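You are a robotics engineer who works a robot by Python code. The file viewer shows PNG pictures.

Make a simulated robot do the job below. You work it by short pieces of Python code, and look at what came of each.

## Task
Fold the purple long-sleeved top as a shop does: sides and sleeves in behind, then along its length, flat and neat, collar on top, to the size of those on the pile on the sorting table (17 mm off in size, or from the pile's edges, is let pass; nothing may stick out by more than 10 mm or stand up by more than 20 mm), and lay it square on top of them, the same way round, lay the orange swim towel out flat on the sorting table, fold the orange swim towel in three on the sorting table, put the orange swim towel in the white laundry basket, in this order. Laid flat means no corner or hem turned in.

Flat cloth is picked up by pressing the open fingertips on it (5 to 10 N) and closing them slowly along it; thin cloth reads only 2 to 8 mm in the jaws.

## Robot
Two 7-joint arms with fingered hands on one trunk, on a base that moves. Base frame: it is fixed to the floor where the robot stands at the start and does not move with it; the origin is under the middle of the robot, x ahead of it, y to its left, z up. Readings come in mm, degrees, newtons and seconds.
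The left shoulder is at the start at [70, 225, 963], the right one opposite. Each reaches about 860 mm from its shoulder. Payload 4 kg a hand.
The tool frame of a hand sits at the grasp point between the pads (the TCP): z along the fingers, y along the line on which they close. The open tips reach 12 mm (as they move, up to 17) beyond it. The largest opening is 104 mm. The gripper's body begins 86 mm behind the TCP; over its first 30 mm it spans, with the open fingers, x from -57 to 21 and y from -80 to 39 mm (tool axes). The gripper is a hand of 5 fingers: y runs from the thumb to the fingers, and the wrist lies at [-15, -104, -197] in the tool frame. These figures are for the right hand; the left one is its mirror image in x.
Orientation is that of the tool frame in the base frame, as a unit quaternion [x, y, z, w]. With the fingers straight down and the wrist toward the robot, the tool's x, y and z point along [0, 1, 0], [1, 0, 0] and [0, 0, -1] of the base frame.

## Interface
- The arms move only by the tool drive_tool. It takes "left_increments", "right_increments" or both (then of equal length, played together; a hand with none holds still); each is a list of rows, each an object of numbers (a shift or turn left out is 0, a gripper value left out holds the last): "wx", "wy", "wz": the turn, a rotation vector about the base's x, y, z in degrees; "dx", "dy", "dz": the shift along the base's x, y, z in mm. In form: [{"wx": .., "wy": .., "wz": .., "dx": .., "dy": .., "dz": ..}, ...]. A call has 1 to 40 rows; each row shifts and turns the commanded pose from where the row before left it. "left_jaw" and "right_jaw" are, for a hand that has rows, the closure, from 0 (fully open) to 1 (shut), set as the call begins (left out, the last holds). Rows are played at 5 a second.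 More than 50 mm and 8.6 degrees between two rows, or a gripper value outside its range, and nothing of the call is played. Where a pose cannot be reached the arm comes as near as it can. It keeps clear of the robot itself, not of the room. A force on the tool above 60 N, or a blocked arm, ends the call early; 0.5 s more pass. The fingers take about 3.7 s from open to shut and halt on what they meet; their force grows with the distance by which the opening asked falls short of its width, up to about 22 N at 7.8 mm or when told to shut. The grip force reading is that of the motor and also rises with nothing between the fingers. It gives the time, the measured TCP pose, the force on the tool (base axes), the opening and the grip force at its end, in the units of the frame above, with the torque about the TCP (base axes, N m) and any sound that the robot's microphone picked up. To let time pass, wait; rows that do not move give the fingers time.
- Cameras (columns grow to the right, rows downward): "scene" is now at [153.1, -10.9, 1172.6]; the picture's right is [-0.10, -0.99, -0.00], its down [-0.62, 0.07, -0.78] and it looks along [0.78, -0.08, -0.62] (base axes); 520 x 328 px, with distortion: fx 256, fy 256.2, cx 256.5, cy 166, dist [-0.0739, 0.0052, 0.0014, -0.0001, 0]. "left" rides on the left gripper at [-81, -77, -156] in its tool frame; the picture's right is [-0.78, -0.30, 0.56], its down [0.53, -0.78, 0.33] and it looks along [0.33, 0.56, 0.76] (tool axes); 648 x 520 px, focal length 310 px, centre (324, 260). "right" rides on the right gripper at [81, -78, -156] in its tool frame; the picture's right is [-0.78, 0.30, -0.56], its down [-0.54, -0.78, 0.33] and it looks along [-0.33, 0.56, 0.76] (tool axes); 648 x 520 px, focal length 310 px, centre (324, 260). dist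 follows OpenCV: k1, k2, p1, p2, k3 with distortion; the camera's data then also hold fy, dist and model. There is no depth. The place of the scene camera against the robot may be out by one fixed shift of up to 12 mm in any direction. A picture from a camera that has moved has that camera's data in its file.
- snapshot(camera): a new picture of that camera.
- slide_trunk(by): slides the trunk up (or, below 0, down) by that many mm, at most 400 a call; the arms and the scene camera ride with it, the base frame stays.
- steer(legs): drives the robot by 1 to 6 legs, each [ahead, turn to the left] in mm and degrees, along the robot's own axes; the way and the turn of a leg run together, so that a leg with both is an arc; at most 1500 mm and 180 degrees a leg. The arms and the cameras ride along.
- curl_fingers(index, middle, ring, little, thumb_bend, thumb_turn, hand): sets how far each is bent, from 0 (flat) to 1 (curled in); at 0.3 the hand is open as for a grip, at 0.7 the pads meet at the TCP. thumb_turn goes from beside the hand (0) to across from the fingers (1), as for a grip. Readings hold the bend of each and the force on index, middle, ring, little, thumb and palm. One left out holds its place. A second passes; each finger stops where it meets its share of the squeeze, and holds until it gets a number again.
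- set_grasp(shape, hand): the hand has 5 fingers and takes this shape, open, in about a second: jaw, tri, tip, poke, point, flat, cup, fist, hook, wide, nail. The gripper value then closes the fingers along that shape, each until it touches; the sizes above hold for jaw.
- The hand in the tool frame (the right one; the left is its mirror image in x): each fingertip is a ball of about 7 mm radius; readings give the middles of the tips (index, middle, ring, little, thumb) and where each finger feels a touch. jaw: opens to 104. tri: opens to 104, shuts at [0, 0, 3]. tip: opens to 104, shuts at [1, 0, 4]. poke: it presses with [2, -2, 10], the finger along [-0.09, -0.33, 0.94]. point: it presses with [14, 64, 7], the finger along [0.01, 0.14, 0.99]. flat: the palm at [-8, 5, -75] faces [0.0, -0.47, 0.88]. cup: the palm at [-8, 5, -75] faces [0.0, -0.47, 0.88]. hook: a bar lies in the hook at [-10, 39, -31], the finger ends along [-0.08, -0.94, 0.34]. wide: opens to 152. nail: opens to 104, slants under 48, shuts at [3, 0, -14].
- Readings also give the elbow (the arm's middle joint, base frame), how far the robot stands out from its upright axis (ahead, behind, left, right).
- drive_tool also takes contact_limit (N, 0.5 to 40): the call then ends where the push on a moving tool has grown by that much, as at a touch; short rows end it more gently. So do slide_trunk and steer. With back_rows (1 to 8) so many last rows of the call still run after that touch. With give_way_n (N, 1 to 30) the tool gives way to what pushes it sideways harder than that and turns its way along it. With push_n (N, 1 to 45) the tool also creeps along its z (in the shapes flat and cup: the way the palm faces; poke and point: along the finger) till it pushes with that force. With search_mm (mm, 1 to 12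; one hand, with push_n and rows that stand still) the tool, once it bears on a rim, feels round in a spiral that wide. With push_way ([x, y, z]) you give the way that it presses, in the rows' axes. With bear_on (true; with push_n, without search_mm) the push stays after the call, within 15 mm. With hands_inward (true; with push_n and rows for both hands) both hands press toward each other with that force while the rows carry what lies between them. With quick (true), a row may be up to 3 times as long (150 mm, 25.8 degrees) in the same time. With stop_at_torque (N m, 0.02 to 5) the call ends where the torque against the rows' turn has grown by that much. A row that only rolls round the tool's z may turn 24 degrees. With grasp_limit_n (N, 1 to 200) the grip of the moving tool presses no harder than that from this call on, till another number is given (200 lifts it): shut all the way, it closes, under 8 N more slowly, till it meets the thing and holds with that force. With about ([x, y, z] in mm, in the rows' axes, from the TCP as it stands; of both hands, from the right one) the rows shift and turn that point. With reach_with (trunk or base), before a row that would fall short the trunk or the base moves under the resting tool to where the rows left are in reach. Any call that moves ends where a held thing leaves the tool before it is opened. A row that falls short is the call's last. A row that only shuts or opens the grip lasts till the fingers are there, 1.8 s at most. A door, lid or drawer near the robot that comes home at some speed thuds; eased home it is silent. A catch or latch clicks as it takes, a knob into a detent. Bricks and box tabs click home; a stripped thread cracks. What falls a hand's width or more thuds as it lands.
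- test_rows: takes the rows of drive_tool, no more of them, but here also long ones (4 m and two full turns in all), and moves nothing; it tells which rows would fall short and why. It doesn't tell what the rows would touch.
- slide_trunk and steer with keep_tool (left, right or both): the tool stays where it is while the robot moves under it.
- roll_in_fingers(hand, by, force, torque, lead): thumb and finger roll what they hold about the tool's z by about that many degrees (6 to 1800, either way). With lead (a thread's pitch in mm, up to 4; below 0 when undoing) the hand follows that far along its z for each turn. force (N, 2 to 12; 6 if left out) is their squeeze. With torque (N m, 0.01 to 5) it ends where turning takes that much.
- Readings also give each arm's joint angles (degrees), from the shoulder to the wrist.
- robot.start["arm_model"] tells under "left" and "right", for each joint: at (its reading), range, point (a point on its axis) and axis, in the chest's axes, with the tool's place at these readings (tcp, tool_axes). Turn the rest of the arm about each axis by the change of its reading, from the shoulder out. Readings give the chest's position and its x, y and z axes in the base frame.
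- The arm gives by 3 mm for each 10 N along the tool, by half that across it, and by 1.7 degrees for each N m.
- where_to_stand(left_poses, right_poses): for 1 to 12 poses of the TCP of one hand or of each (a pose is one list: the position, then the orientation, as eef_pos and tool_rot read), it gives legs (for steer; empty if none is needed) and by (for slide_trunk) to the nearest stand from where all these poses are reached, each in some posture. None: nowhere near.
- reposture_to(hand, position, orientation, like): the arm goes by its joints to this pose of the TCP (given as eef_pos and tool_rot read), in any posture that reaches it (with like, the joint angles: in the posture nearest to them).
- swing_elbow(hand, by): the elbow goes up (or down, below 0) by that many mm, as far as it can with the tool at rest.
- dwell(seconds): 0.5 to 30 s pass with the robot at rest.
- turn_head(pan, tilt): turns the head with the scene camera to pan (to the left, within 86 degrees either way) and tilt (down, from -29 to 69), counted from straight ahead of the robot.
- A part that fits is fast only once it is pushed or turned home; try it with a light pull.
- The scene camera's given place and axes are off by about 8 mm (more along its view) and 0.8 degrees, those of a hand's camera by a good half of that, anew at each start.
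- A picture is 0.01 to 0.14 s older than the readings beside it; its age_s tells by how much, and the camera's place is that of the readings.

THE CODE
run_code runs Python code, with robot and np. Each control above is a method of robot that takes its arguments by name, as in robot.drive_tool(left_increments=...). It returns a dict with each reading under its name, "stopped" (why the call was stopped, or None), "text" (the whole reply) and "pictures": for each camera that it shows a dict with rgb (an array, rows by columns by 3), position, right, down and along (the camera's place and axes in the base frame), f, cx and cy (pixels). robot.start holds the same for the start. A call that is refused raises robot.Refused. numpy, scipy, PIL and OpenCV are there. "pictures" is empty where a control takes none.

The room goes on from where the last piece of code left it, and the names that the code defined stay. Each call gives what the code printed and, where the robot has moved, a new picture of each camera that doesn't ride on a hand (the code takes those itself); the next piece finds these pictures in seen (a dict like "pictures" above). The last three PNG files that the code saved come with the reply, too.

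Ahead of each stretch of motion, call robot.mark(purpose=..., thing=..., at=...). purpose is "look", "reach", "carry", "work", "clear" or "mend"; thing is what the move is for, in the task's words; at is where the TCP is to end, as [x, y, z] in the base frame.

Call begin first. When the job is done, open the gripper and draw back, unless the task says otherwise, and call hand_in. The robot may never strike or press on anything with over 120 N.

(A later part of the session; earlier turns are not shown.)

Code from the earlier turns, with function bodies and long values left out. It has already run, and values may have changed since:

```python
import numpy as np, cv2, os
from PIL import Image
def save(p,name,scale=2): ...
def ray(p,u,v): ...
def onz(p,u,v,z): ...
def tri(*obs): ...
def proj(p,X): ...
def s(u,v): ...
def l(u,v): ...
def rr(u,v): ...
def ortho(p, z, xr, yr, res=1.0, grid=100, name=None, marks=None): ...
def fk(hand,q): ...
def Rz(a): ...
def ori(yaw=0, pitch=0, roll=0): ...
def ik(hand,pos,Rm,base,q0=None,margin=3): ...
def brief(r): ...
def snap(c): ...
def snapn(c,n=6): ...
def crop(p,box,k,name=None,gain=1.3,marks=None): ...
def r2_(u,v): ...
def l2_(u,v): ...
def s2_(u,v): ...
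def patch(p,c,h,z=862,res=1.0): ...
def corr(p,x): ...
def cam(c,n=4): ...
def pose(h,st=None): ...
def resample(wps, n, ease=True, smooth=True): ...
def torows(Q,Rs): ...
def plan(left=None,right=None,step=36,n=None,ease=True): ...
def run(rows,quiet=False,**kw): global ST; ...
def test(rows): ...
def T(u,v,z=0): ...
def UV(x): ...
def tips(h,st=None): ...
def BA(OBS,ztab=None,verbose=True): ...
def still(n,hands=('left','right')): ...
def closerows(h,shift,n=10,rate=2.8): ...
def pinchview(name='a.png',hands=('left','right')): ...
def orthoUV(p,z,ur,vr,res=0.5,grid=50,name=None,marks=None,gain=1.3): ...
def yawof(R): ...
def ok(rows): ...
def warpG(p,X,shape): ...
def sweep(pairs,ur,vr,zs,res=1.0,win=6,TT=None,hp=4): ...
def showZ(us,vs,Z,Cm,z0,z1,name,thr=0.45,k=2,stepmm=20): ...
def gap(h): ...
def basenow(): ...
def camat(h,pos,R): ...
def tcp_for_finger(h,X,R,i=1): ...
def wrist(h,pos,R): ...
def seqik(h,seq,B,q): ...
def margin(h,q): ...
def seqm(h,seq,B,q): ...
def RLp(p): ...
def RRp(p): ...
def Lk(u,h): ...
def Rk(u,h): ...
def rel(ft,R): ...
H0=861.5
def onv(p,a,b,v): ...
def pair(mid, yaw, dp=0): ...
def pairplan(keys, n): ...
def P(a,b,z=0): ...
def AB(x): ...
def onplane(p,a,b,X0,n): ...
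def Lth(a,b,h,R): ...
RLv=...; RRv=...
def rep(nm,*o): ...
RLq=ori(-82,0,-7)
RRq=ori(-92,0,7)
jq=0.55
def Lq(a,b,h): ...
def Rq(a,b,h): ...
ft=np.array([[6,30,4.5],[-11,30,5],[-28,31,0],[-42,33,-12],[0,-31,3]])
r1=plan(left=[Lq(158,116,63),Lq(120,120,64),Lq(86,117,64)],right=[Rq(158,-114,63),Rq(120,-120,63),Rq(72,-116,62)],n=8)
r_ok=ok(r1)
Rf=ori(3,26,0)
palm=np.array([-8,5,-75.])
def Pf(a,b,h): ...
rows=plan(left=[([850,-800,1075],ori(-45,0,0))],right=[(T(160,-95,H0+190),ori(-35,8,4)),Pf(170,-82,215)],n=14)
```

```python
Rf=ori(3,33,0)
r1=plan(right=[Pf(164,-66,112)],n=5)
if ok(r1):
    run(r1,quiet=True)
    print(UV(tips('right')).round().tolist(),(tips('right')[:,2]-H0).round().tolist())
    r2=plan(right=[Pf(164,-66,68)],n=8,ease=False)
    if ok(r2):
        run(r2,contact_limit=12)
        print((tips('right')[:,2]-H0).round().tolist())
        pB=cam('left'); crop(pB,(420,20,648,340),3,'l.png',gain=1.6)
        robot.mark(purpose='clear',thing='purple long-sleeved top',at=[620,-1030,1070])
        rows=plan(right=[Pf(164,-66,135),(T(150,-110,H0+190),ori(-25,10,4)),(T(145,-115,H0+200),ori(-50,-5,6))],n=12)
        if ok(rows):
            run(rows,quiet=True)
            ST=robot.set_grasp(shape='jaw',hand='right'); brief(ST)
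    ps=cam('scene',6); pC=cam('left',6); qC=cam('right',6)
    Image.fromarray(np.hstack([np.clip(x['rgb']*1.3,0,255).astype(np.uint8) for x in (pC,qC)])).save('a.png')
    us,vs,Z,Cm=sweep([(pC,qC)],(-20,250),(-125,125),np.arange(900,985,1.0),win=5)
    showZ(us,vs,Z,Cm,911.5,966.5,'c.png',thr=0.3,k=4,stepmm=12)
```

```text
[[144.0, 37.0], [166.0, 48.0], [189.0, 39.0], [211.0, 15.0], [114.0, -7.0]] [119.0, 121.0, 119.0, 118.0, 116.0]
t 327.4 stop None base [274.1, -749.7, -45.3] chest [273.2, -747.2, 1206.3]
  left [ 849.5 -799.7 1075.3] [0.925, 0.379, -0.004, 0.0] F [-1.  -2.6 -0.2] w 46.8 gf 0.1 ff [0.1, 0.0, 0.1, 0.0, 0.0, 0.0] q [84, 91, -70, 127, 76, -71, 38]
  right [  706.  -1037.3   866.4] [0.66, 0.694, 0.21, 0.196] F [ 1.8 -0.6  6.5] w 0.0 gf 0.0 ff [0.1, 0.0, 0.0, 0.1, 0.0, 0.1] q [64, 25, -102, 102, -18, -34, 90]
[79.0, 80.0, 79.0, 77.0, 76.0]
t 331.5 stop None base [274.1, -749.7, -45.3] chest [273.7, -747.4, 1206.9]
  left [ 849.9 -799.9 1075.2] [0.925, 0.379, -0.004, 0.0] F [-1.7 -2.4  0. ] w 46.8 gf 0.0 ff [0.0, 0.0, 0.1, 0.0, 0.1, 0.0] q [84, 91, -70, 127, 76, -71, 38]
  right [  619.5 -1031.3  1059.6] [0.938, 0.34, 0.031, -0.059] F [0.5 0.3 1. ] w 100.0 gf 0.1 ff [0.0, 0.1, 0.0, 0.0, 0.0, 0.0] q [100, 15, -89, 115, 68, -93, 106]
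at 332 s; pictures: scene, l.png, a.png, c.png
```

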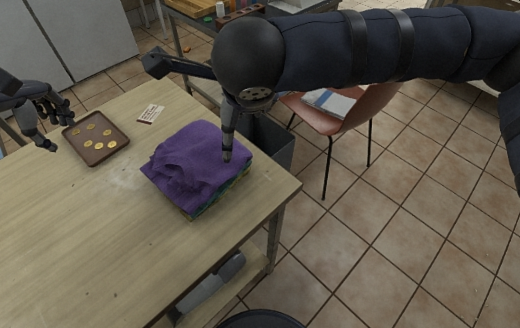

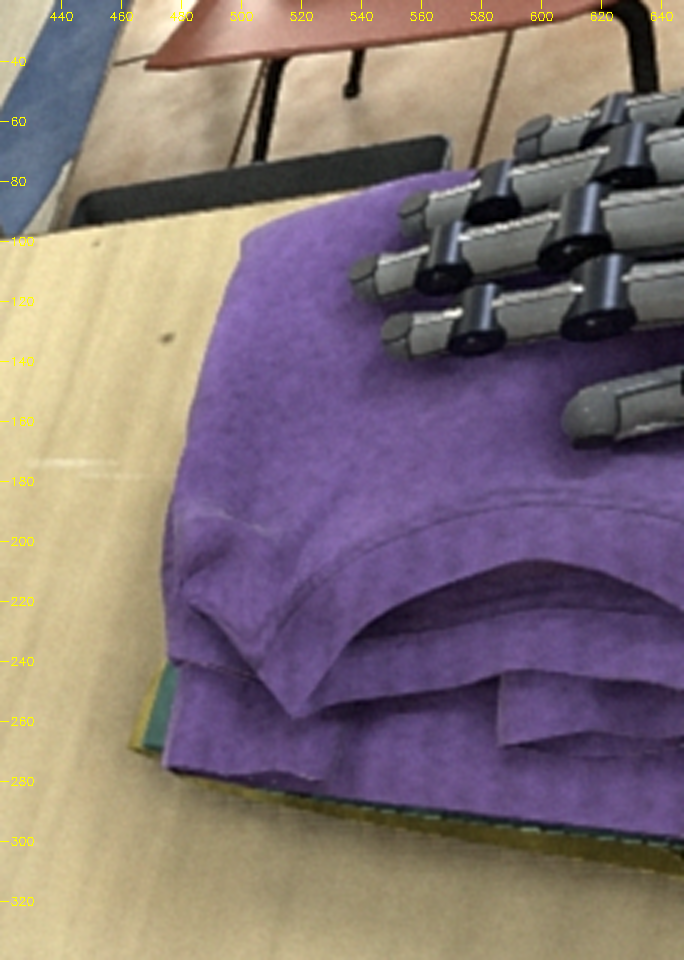

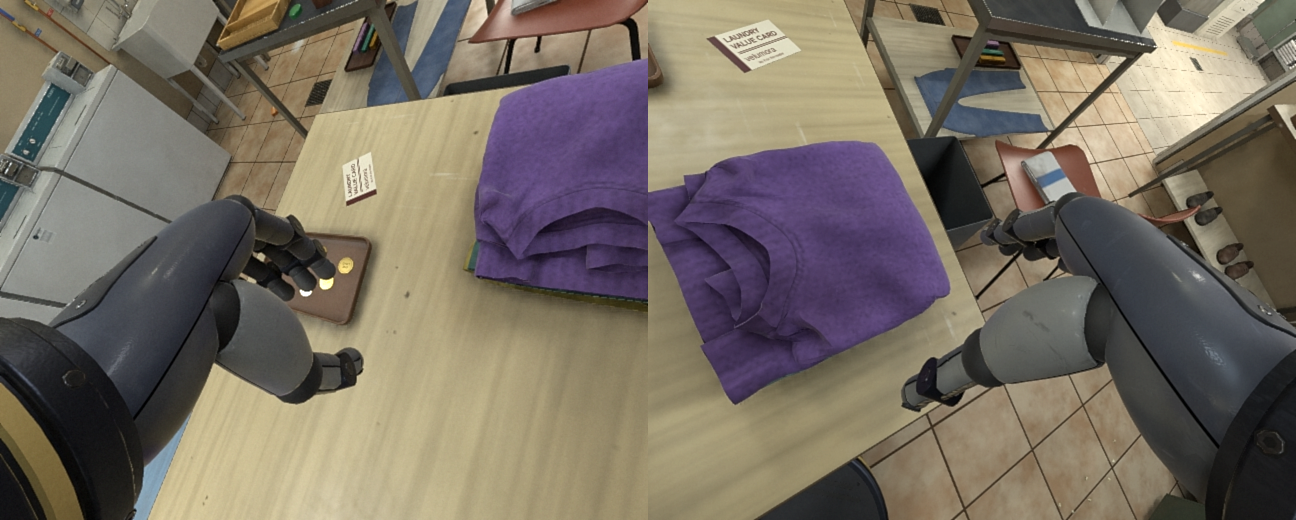

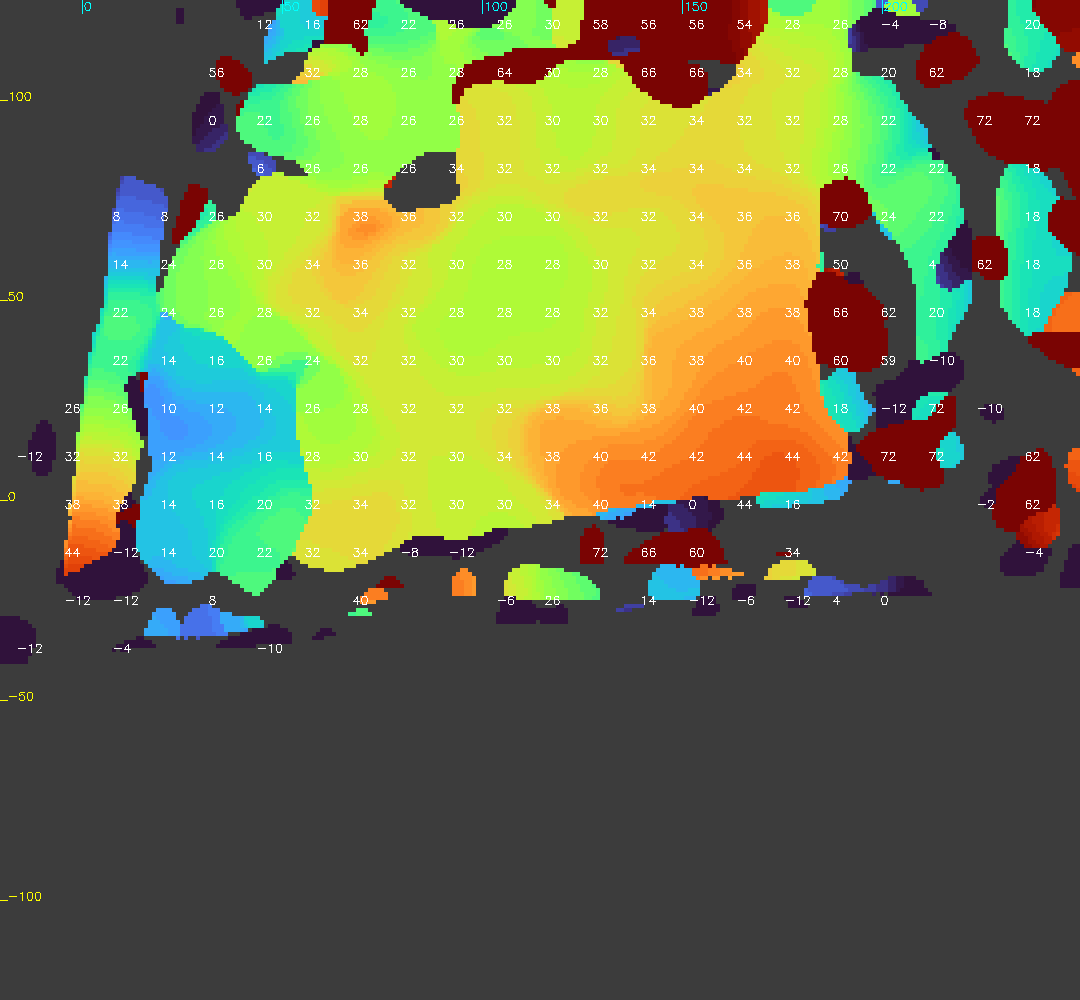

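```python
print(ST.keys())
print(ST['text'][:2500])
p=cam('scene',None) if False else robot.snapshot(camera='scene')['pictures']['scene']
save(p,'s.png',2)
```

```text
dict_keys(['stopped', 'text', 'time', 'left_eef_pos', 'left_tool_rot', 'left_ft_force', 'left_moment', 'left_grip_width', 'left_finger_force', 'left_shape', 'left_bend', 'left_finger forces', 'left_fingertips', 'left_joint angles', 'left_elbow', 'right_eef_pos', 'right_tool_rot', 'right_ft_force', 'right_moment', 'right_grip_width', 'right_finger_force', 'right_shape', 'right_bend', 'right_finger forces', 'right_fingertips', 'right_joint angles', 'right_elbow', 'trunk travel left (down, up)', 'robot x, y, heading', 'stands out', 'chest position', 'chest axes', 'head pan, tilt', 'pictures'])
time: 331.5
left_eef_pos: [849.9, -799.9, 1075.2]
left_tool_rot: [0.925, 0.379, -0.004, 0.0]
left_ft_force: [-1.7, -2.4, 0.0]
left_moment: [0.64, -0.39, 0.33]
left_grip_width: 46.8
left_finger_force: 0.0
left_shape: jaw
left_bend: [0.52, 0.52, 0.52, 0.52, 0.51, 1.0]
left_finger forces: [0.0, 0.0, 0.1, 0.0, 0.1, 0.0]
left_fingertips: [[-5.6, 29.6, 3.1], [10.3, 31.0, 4.1], [27.7, 31.6, -0.5], [42.7, 32.2, -11.6], [0.4, -30.6, 2.8]]
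left_joint angles: [83.7, 90.7, -70.2, 126.9, 76.4, -71.0, 38.5]
left_elbow: [727.0, -416.0, 1212.0]
right_eef_pos: [619.5, -1031.3, 1059.6]
right_tool_rot: [0.938, 0.34, 0.031, -0.059]
right_ft_force: [0.5, 0.3, 1.0]
right_moment: [0.19, 0.03, 0.1]
right_grip_width: 100.0
right_finger_force: 0.1
right_shape: jaw
right_bend: [0.29, 0.27, 0.24, 0.24, 0.32, 0.87]
right_finger forces: [0.0, 0.1, 0.0, 0.0, 0.0, 0.0]
right_fingertips: [[6.9, 59.4, 1.5], [-10.8, 63.7, 3.4], [-28.2, 67.1, -1.9], [-45.2, 61.2, -21.7], [9.5, -51.4, 4.1]]
right_joint angles: [99.7, 15.1, -88.7, 114.8, 67.9, -92.8, 106.0]
right_elbow: [342.0, -1229.0, 1262.0]
trunk travel left (down, up): [-701.0, 239.0]
robot x, y, heading: [274.1, -749.7, -45.3]
stands out: [520.0, 270.0, 620.0, 350.0]
chest position: [273.7, -747.4, 1206.9]
chest axes: [[0.7059, -0.7083, -0.0001], [0.7083, 0.7059, -0.0002], [0.0002, 0.0, 1.0]]
head pan, tilt: [-0.1, 54.0]
at 332 s; pictures: s.png
```

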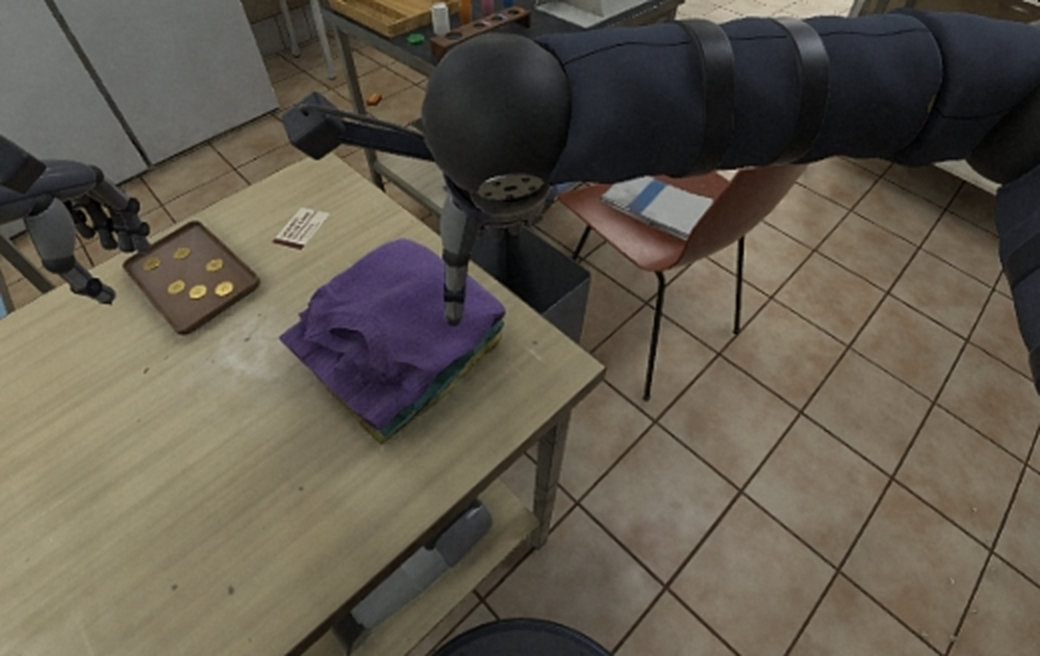

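```python
p0=robot.start['pictures']['scene']
save(p0,'s0.png',2.5 if False else 2)
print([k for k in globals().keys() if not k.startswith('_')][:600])
```

```text
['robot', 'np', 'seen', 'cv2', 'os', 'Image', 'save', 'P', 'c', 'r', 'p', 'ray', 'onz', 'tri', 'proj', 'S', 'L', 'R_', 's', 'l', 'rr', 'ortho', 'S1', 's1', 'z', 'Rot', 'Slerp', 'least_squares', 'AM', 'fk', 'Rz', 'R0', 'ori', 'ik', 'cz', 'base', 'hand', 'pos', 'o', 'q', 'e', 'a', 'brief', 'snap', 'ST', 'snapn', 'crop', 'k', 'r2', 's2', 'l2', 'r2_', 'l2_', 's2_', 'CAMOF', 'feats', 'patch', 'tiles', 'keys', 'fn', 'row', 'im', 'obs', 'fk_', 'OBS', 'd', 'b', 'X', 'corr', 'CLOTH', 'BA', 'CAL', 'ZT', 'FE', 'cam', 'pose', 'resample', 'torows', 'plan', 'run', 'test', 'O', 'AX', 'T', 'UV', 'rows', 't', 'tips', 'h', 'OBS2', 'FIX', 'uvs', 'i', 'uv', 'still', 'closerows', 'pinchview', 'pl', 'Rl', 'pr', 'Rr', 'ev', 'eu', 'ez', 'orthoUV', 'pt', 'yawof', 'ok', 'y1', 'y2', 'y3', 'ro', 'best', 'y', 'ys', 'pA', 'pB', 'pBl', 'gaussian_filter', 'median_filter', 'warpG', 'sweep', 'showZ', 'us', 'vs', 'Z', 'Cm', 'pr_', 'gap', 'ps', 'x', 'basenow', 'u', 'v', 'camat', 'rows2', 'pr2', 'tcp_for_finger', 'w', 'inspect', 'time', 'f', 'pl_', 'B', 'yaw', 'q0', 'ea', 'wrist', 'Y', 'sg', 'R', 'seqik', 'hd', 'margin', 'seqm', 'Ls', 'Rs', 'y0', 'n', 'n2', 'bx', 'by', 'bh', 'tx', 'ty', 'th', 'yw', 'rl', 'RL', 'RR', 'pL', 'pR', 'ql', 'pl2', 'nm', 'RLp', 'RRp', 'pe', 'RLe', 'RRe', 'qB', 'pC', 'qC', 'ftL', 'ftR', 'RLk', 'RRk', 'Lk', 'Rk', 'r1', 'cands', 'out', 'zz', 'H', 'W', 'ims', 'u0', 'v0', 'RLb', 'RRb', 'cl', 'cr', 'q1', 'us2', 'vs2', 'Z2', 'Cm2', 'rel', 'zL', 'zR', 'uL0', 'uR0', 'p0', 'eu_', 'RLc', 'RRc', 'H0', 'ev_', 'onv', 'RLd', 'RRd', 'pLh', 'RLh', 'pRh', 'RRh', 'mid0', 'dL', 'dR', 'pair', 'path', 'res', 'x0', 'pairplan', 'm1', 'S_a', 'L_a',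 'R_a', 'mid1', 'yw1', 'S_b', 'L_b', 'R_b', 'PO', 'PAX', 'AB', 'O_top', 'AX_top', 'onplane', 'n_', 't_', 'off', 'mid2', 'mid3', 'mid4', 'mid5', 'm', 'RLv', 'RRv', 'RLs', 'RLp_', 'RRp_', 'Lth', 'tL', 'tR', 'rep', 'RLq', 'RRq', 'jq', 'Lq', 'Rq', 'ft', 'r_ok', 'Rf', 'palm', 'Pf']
at 332 s; pictures: s0.png
```

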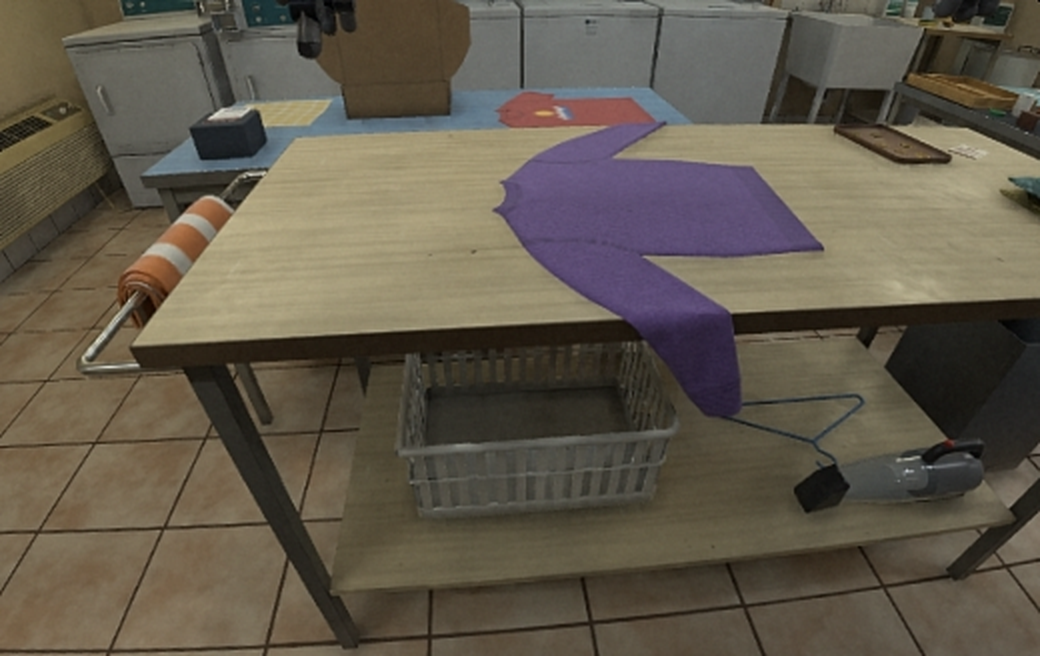

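```python
for c in ['scene','left','right']:
    p=robot.start['pictures'].get(c)
    if p is not None: print(c,p['position'],p['along'])
p0=robot.start['pictures']['scene']
crop(p0,(20,70,160,210),7,'c0.png')
pl0=robot.start['pictures'].get('left')
if pl0 is not None: save(pl0,'l0.png',1.5 if False else 2)
```

```text
scene [ 153.1  -10.9 1172.6] [ 0.8 -0.1 -0.6]
left [ 500.8    7.1 1281.4] [ 0.6  0.3 -0.8]
right [ 359.  -252.4 1309.7] [ 0.6 -0.3 -0.8]
at 332 s; pictures: c0.png, l0.png
```

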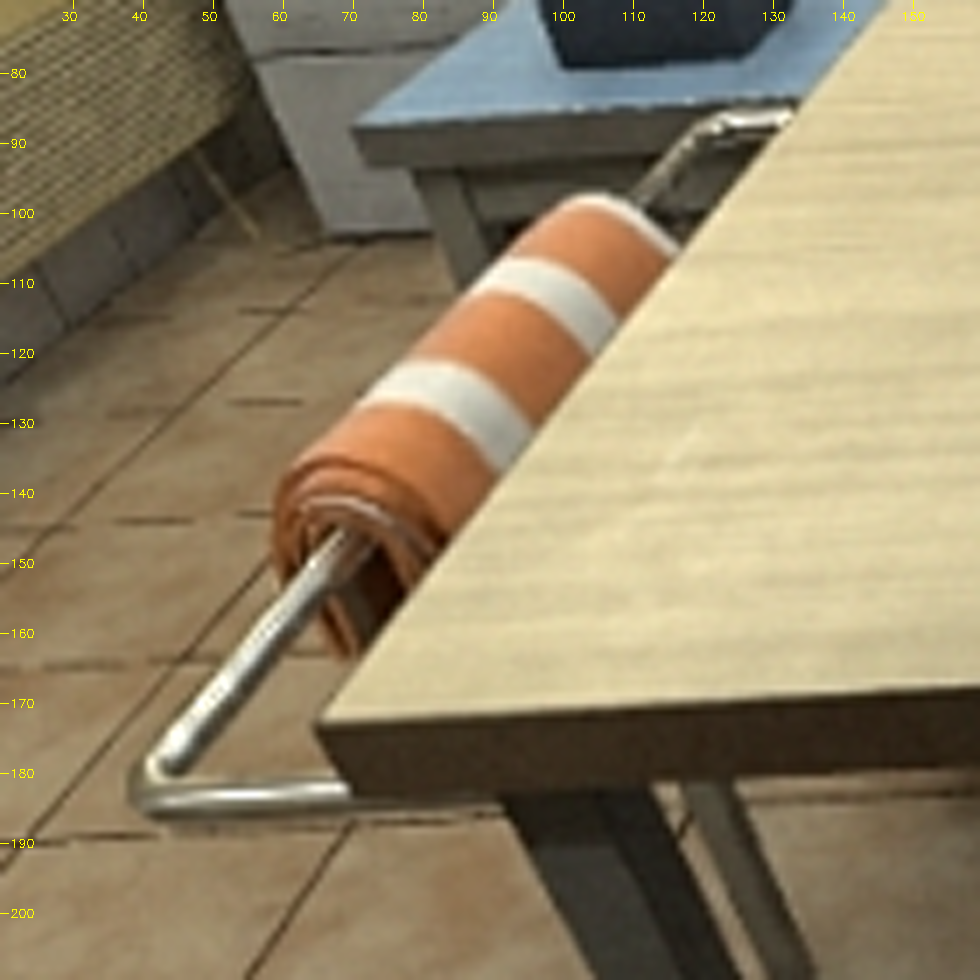

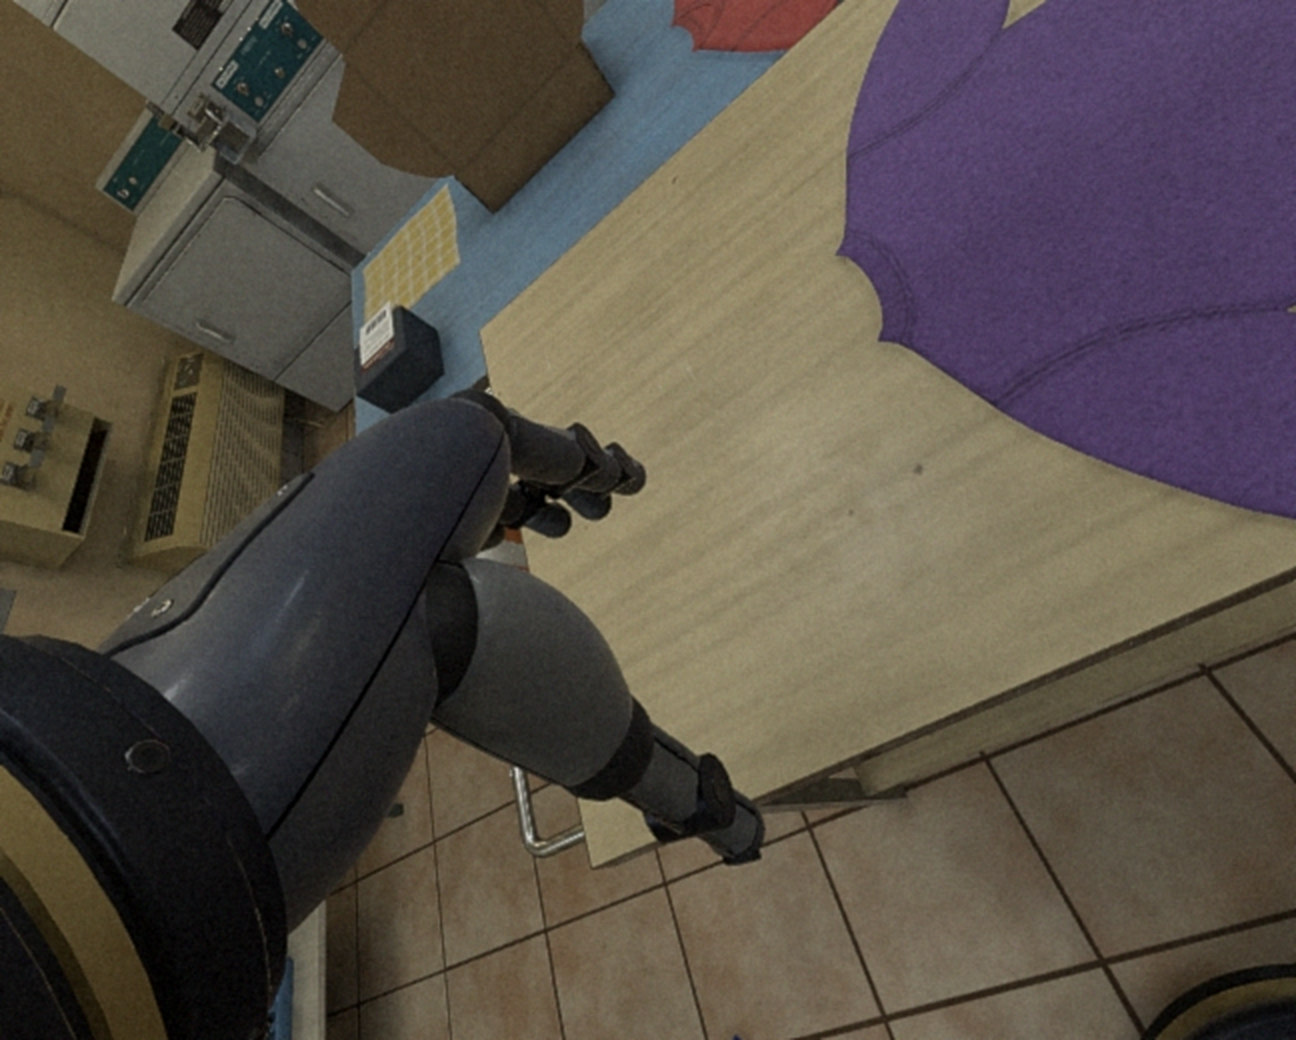

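```python
robot.mark(purpose='look',thing='orange swim towel',at=[850,-800,1075])
r=robot.turn_head(pan=86,tilt=35); ST=r
p=cam('scene'); save(p,'s.png',2); print(p['position'],p['along'])
```

```text
[ 380.7 -714.2 1431. ] [ 0.6  0.5 -0.6]
at 334 s; pictures: scene, s.png
```

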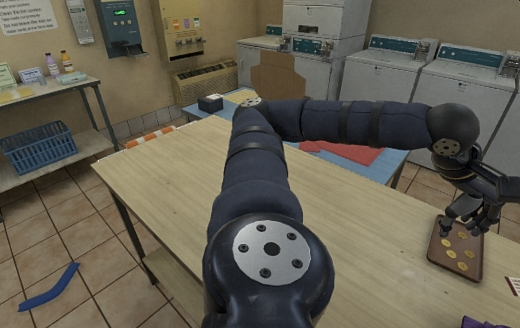

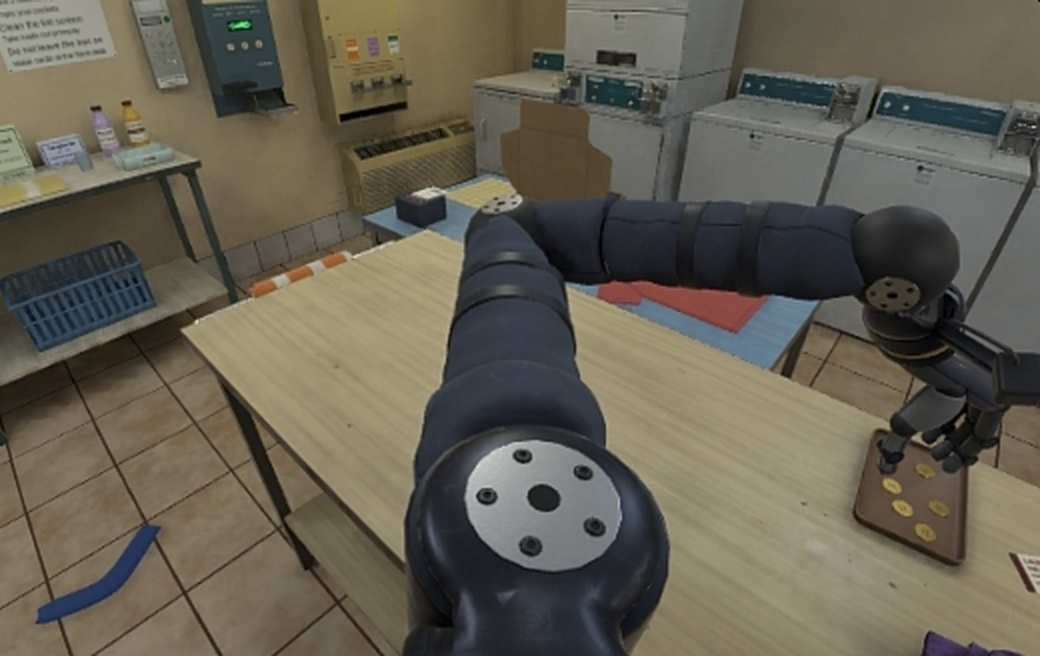

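```python
for nm,(u,v) in dict(blueA=(75,265),blueB=(22,307),blueC=(55,293),leg=(154,283),wallleg=(1,220),wallleg2=(117,150)).items():
    print(nm,np.round(onz(p,u,v,0)))
ortho(p,0,(-400,1600),(-200,2200),res=2.5,grid=200,name='o.png');
print(np.round(onz(p,100,80,861)),np.round(onz(p,0,105,861)))
```

```text
blueA [300. 796.   0.]
blueB [-34. 734.   0.]
blueC [140. 683.   0.]
leg [593. 299.   0.]
wallleg [   5. 1707.    0.]
wallleg2 [1148. 2011.    0.]
[1086. 1603.  861.] [ 396. 1657.  861.]
at 334 s; pictures: o.png
```

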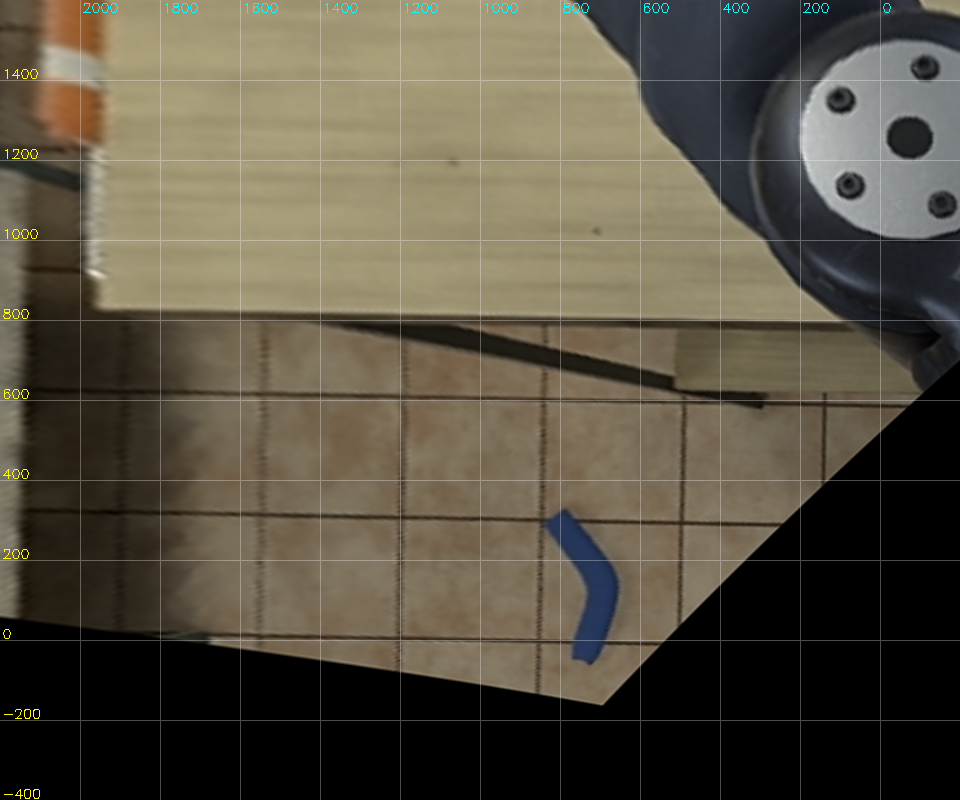

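```python
robot.mark(purpose='reach',thing='orange swim towel',at=[700,600,1075])
r=robot.steer(legs=[[0,-45.7],[-1040,0]]); ST=r; brief(r)
```

```text
t 340.8 stop None base [259.4, 298.7, -88.4] chest [263.3, 300.6, 1206.9]
  left [ 645.7 -133.6 1075.7] [1.0, 0.01, -0.003, -0.001] F [-0.6  1.3  2.2] w 46.8 gf 0.0 ff [0.0, 0.0, 0.0, 0.2, 0.1, 0.0] q [84, 91, -70, 127, 76, -71, 38]
  right [ 319.6 -143.8 1059.8] [0.997, -0.031, 0.051, -0.041] F [ 1.2 -0.4  1.3] w 103.6 gf 0.1 ff [0.0, 0.0, 0.0, 0.0, 0.1, 0.0] q [100, 15, -89, 115, 68, -93, 106]
at 341 s; pictures: scene
```

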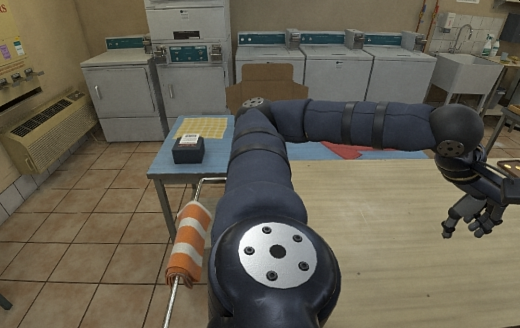

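```python
pa=cam('scene',6); crop(pa,(130,160,240,328),6,'c0.png'); print(pa['position'])
robot.mark(purpose='reach',thing='orange swim towel',at=[700,600,1075])
r=robot.steer(legs=[[0,88]]); ST=r; brief(r)
r=robot.turn_head(pan=5,tilt=50); ST=r
pb=cam('scene',6); save(pb,'s.png',2)
```

```text
[ 363.9  251.6 1431. ]
t 345.1 stop None base [258.9, 300.2, -0.2] chest [264.1, 298.1, 1206.9]
  left [ 708.3  668.2 1074.8] [0.71, 0.705, -0.004, 0.001] F [ 0.4 -2.9  2.1] w 46.8 gf 0.1 ff [0.0, 0.1, 0.1, 0.1, 0.1, 0.0] q [84, 91, -70, 127, 76, -71, 39]
  right [ 709.3  342.7 1058.5] [0.736, 0.674, 0.006, -0.066] F [1.5 1.1 0.8] w 103.6 gf 0.1 ff [0.1, 0.0, 0.0, 0.1, 0.0, 0.0] q [100, 15, -89, 115, 68, -93, 106]
at 347 s; pictures: scene, c0.png, s.png
```

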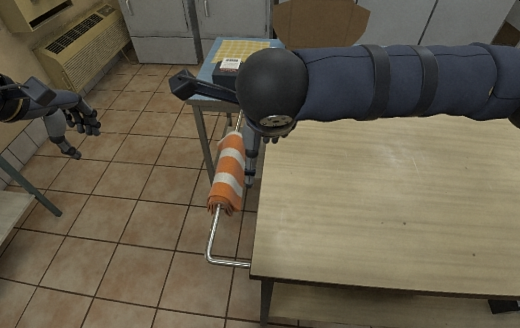

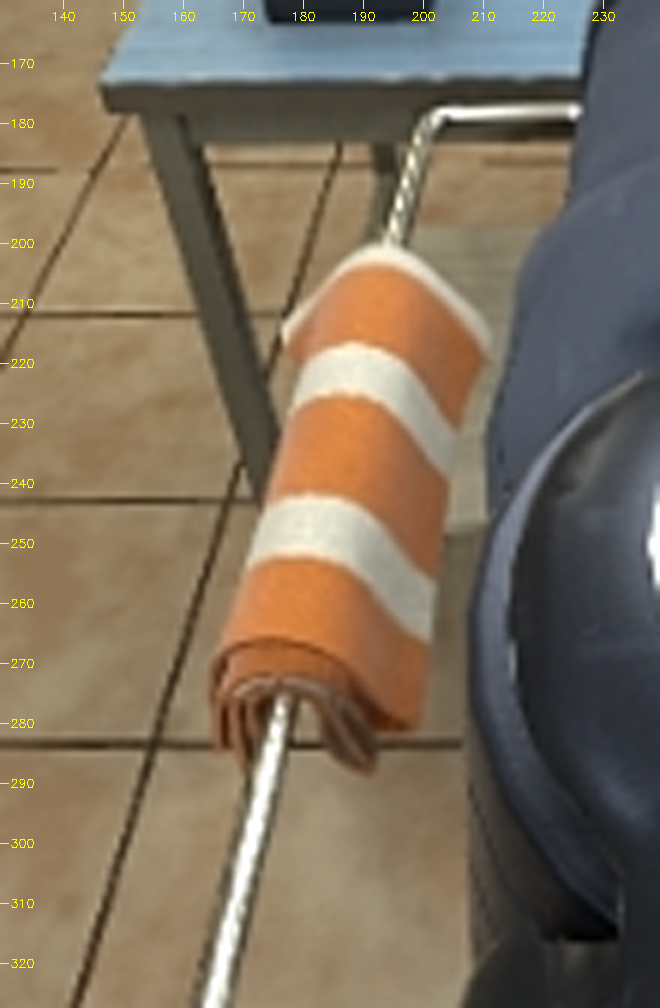

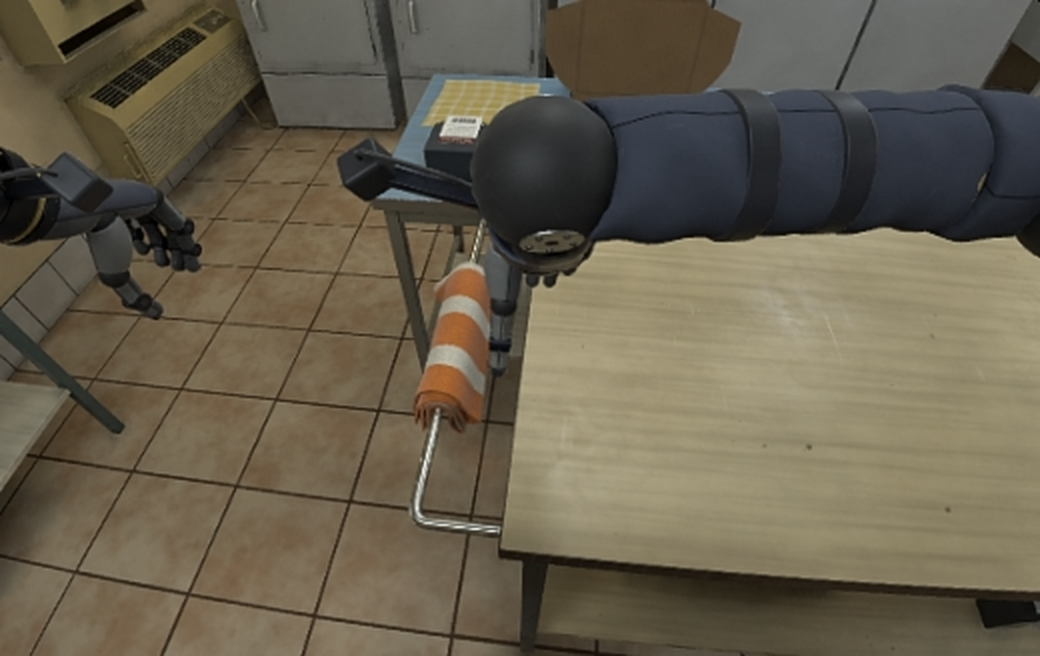

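```python
pl=cam('left',6); pr=cam('right',6); save(pl,'l.png',2); save(pr,'r.png',2); crop(pb,(190,120,270,230),9,'c0.png')
print(pl['position'],pl['along'],pr['position'],pr['along'])
```

```text
[ 627.   590.5 1236.2] [ 0.6  0.3 -0.8] [ 651.6  412.9 1223.8] [ 0.5 -0.3 -0.8]
at 347 s; pictures: l.png, r.png, c0.png
```

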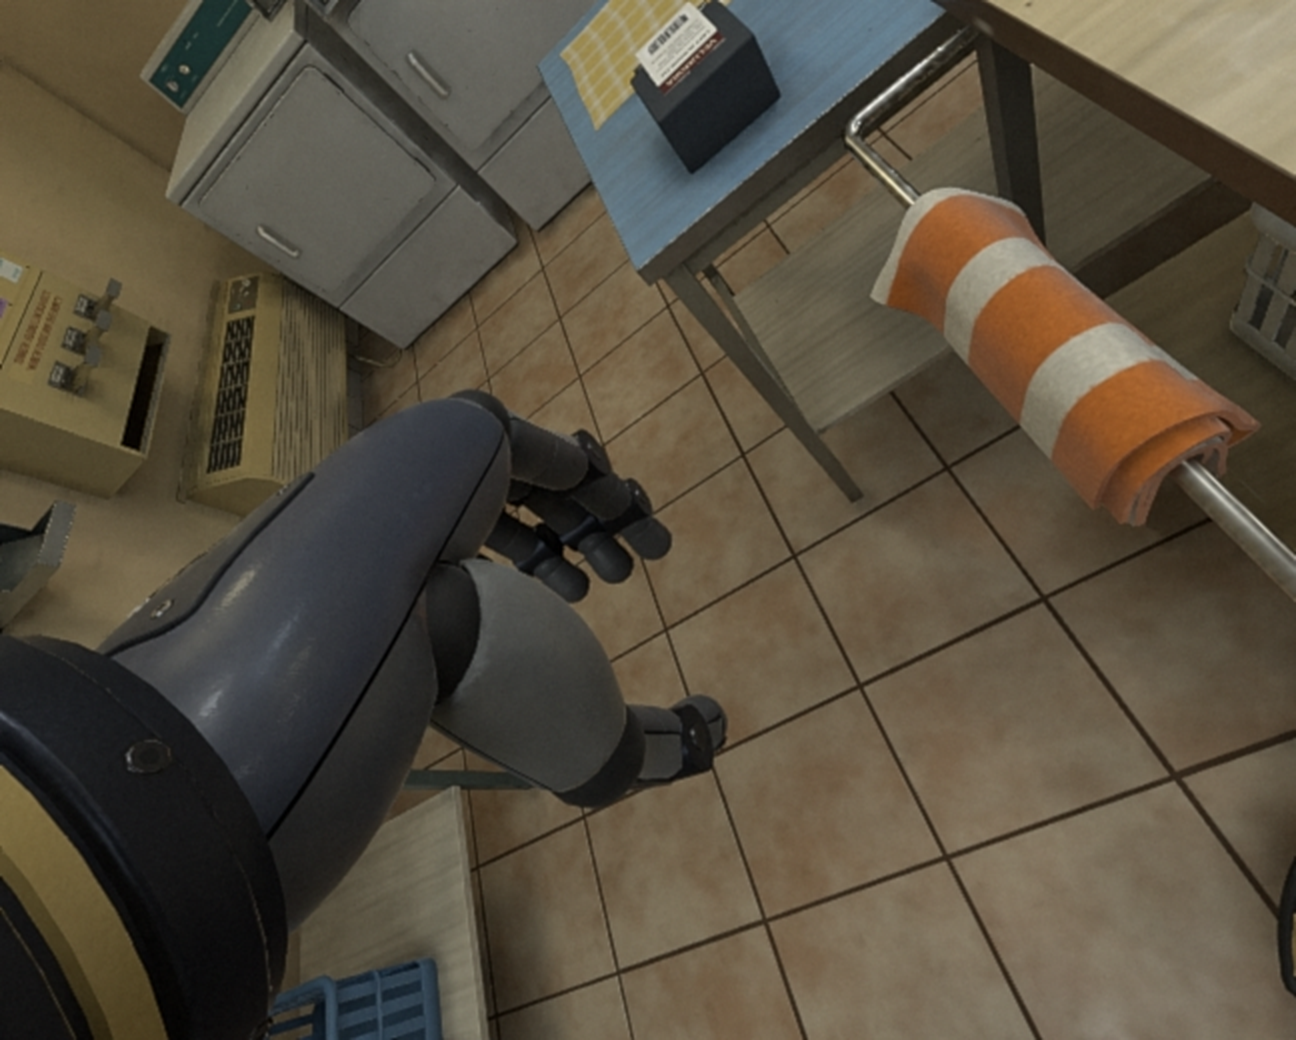

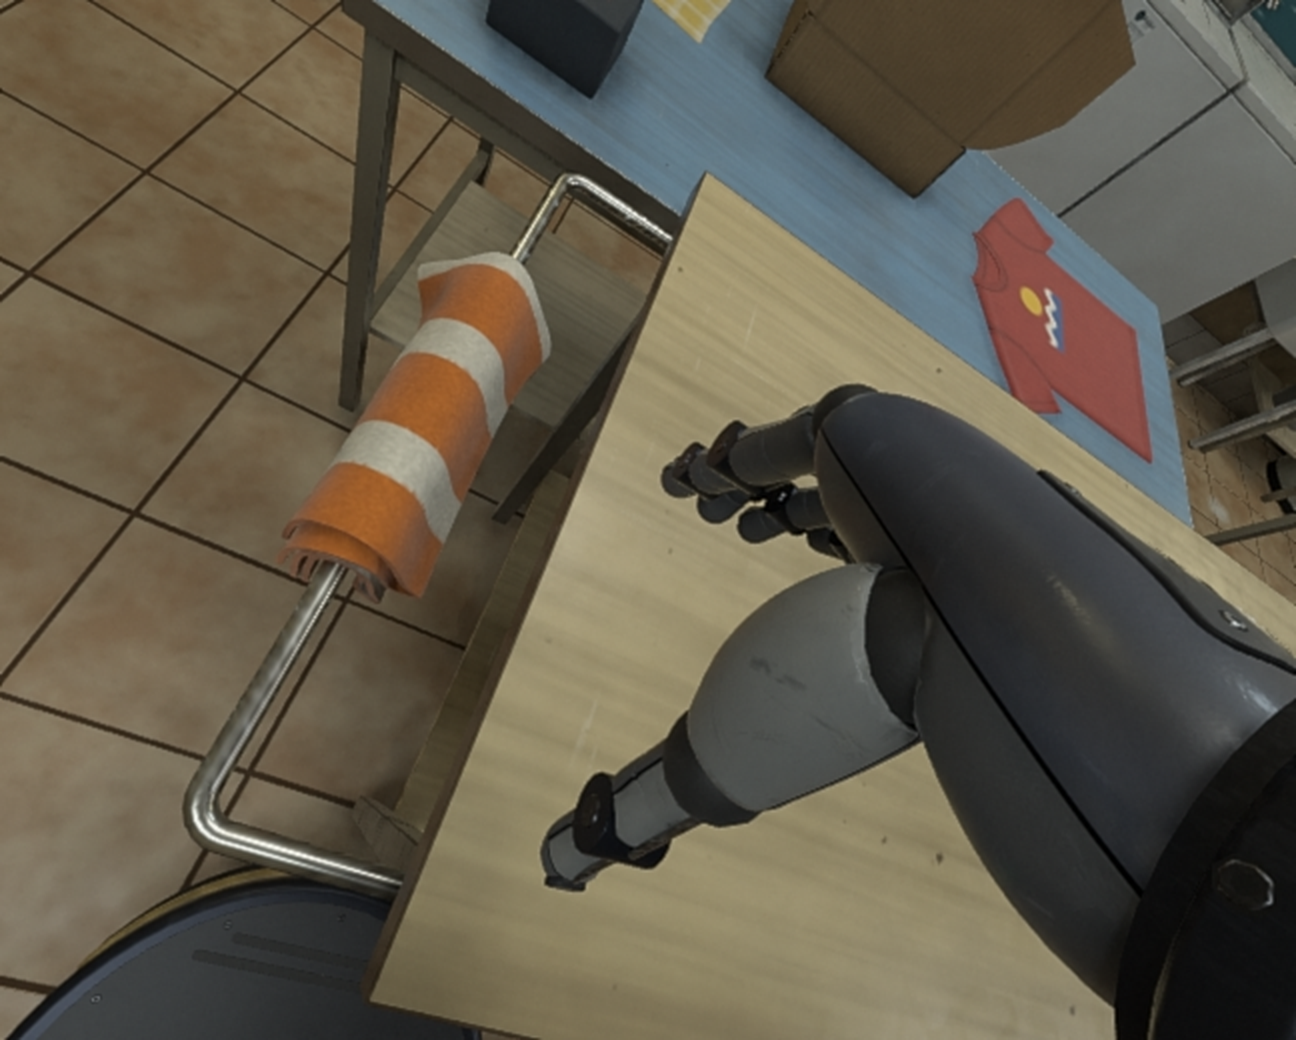

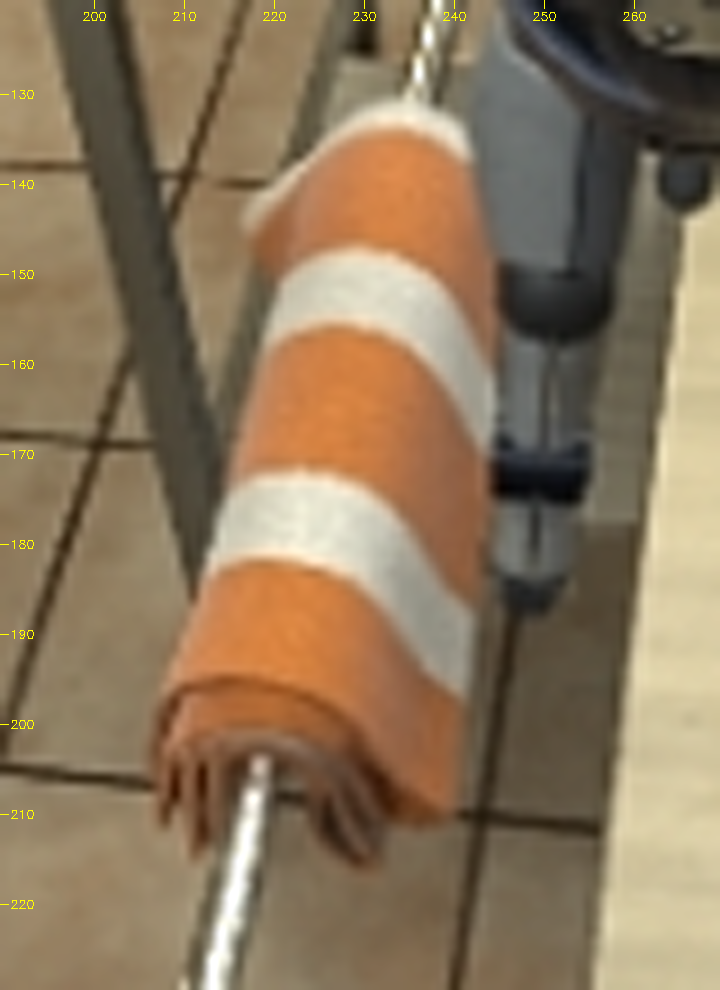

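```python
crop(pl,(530,180,640,275),10,'c0.png',gain=1.6); crop(pr,(130,235,235,310),10,'c1.png',gain=1.6); crop(pl,(420,80,560,180),8,'c2.png',gain=1.6);
```

```text
at 347 s; pictures: c0.png, c1.png, c2.png
```

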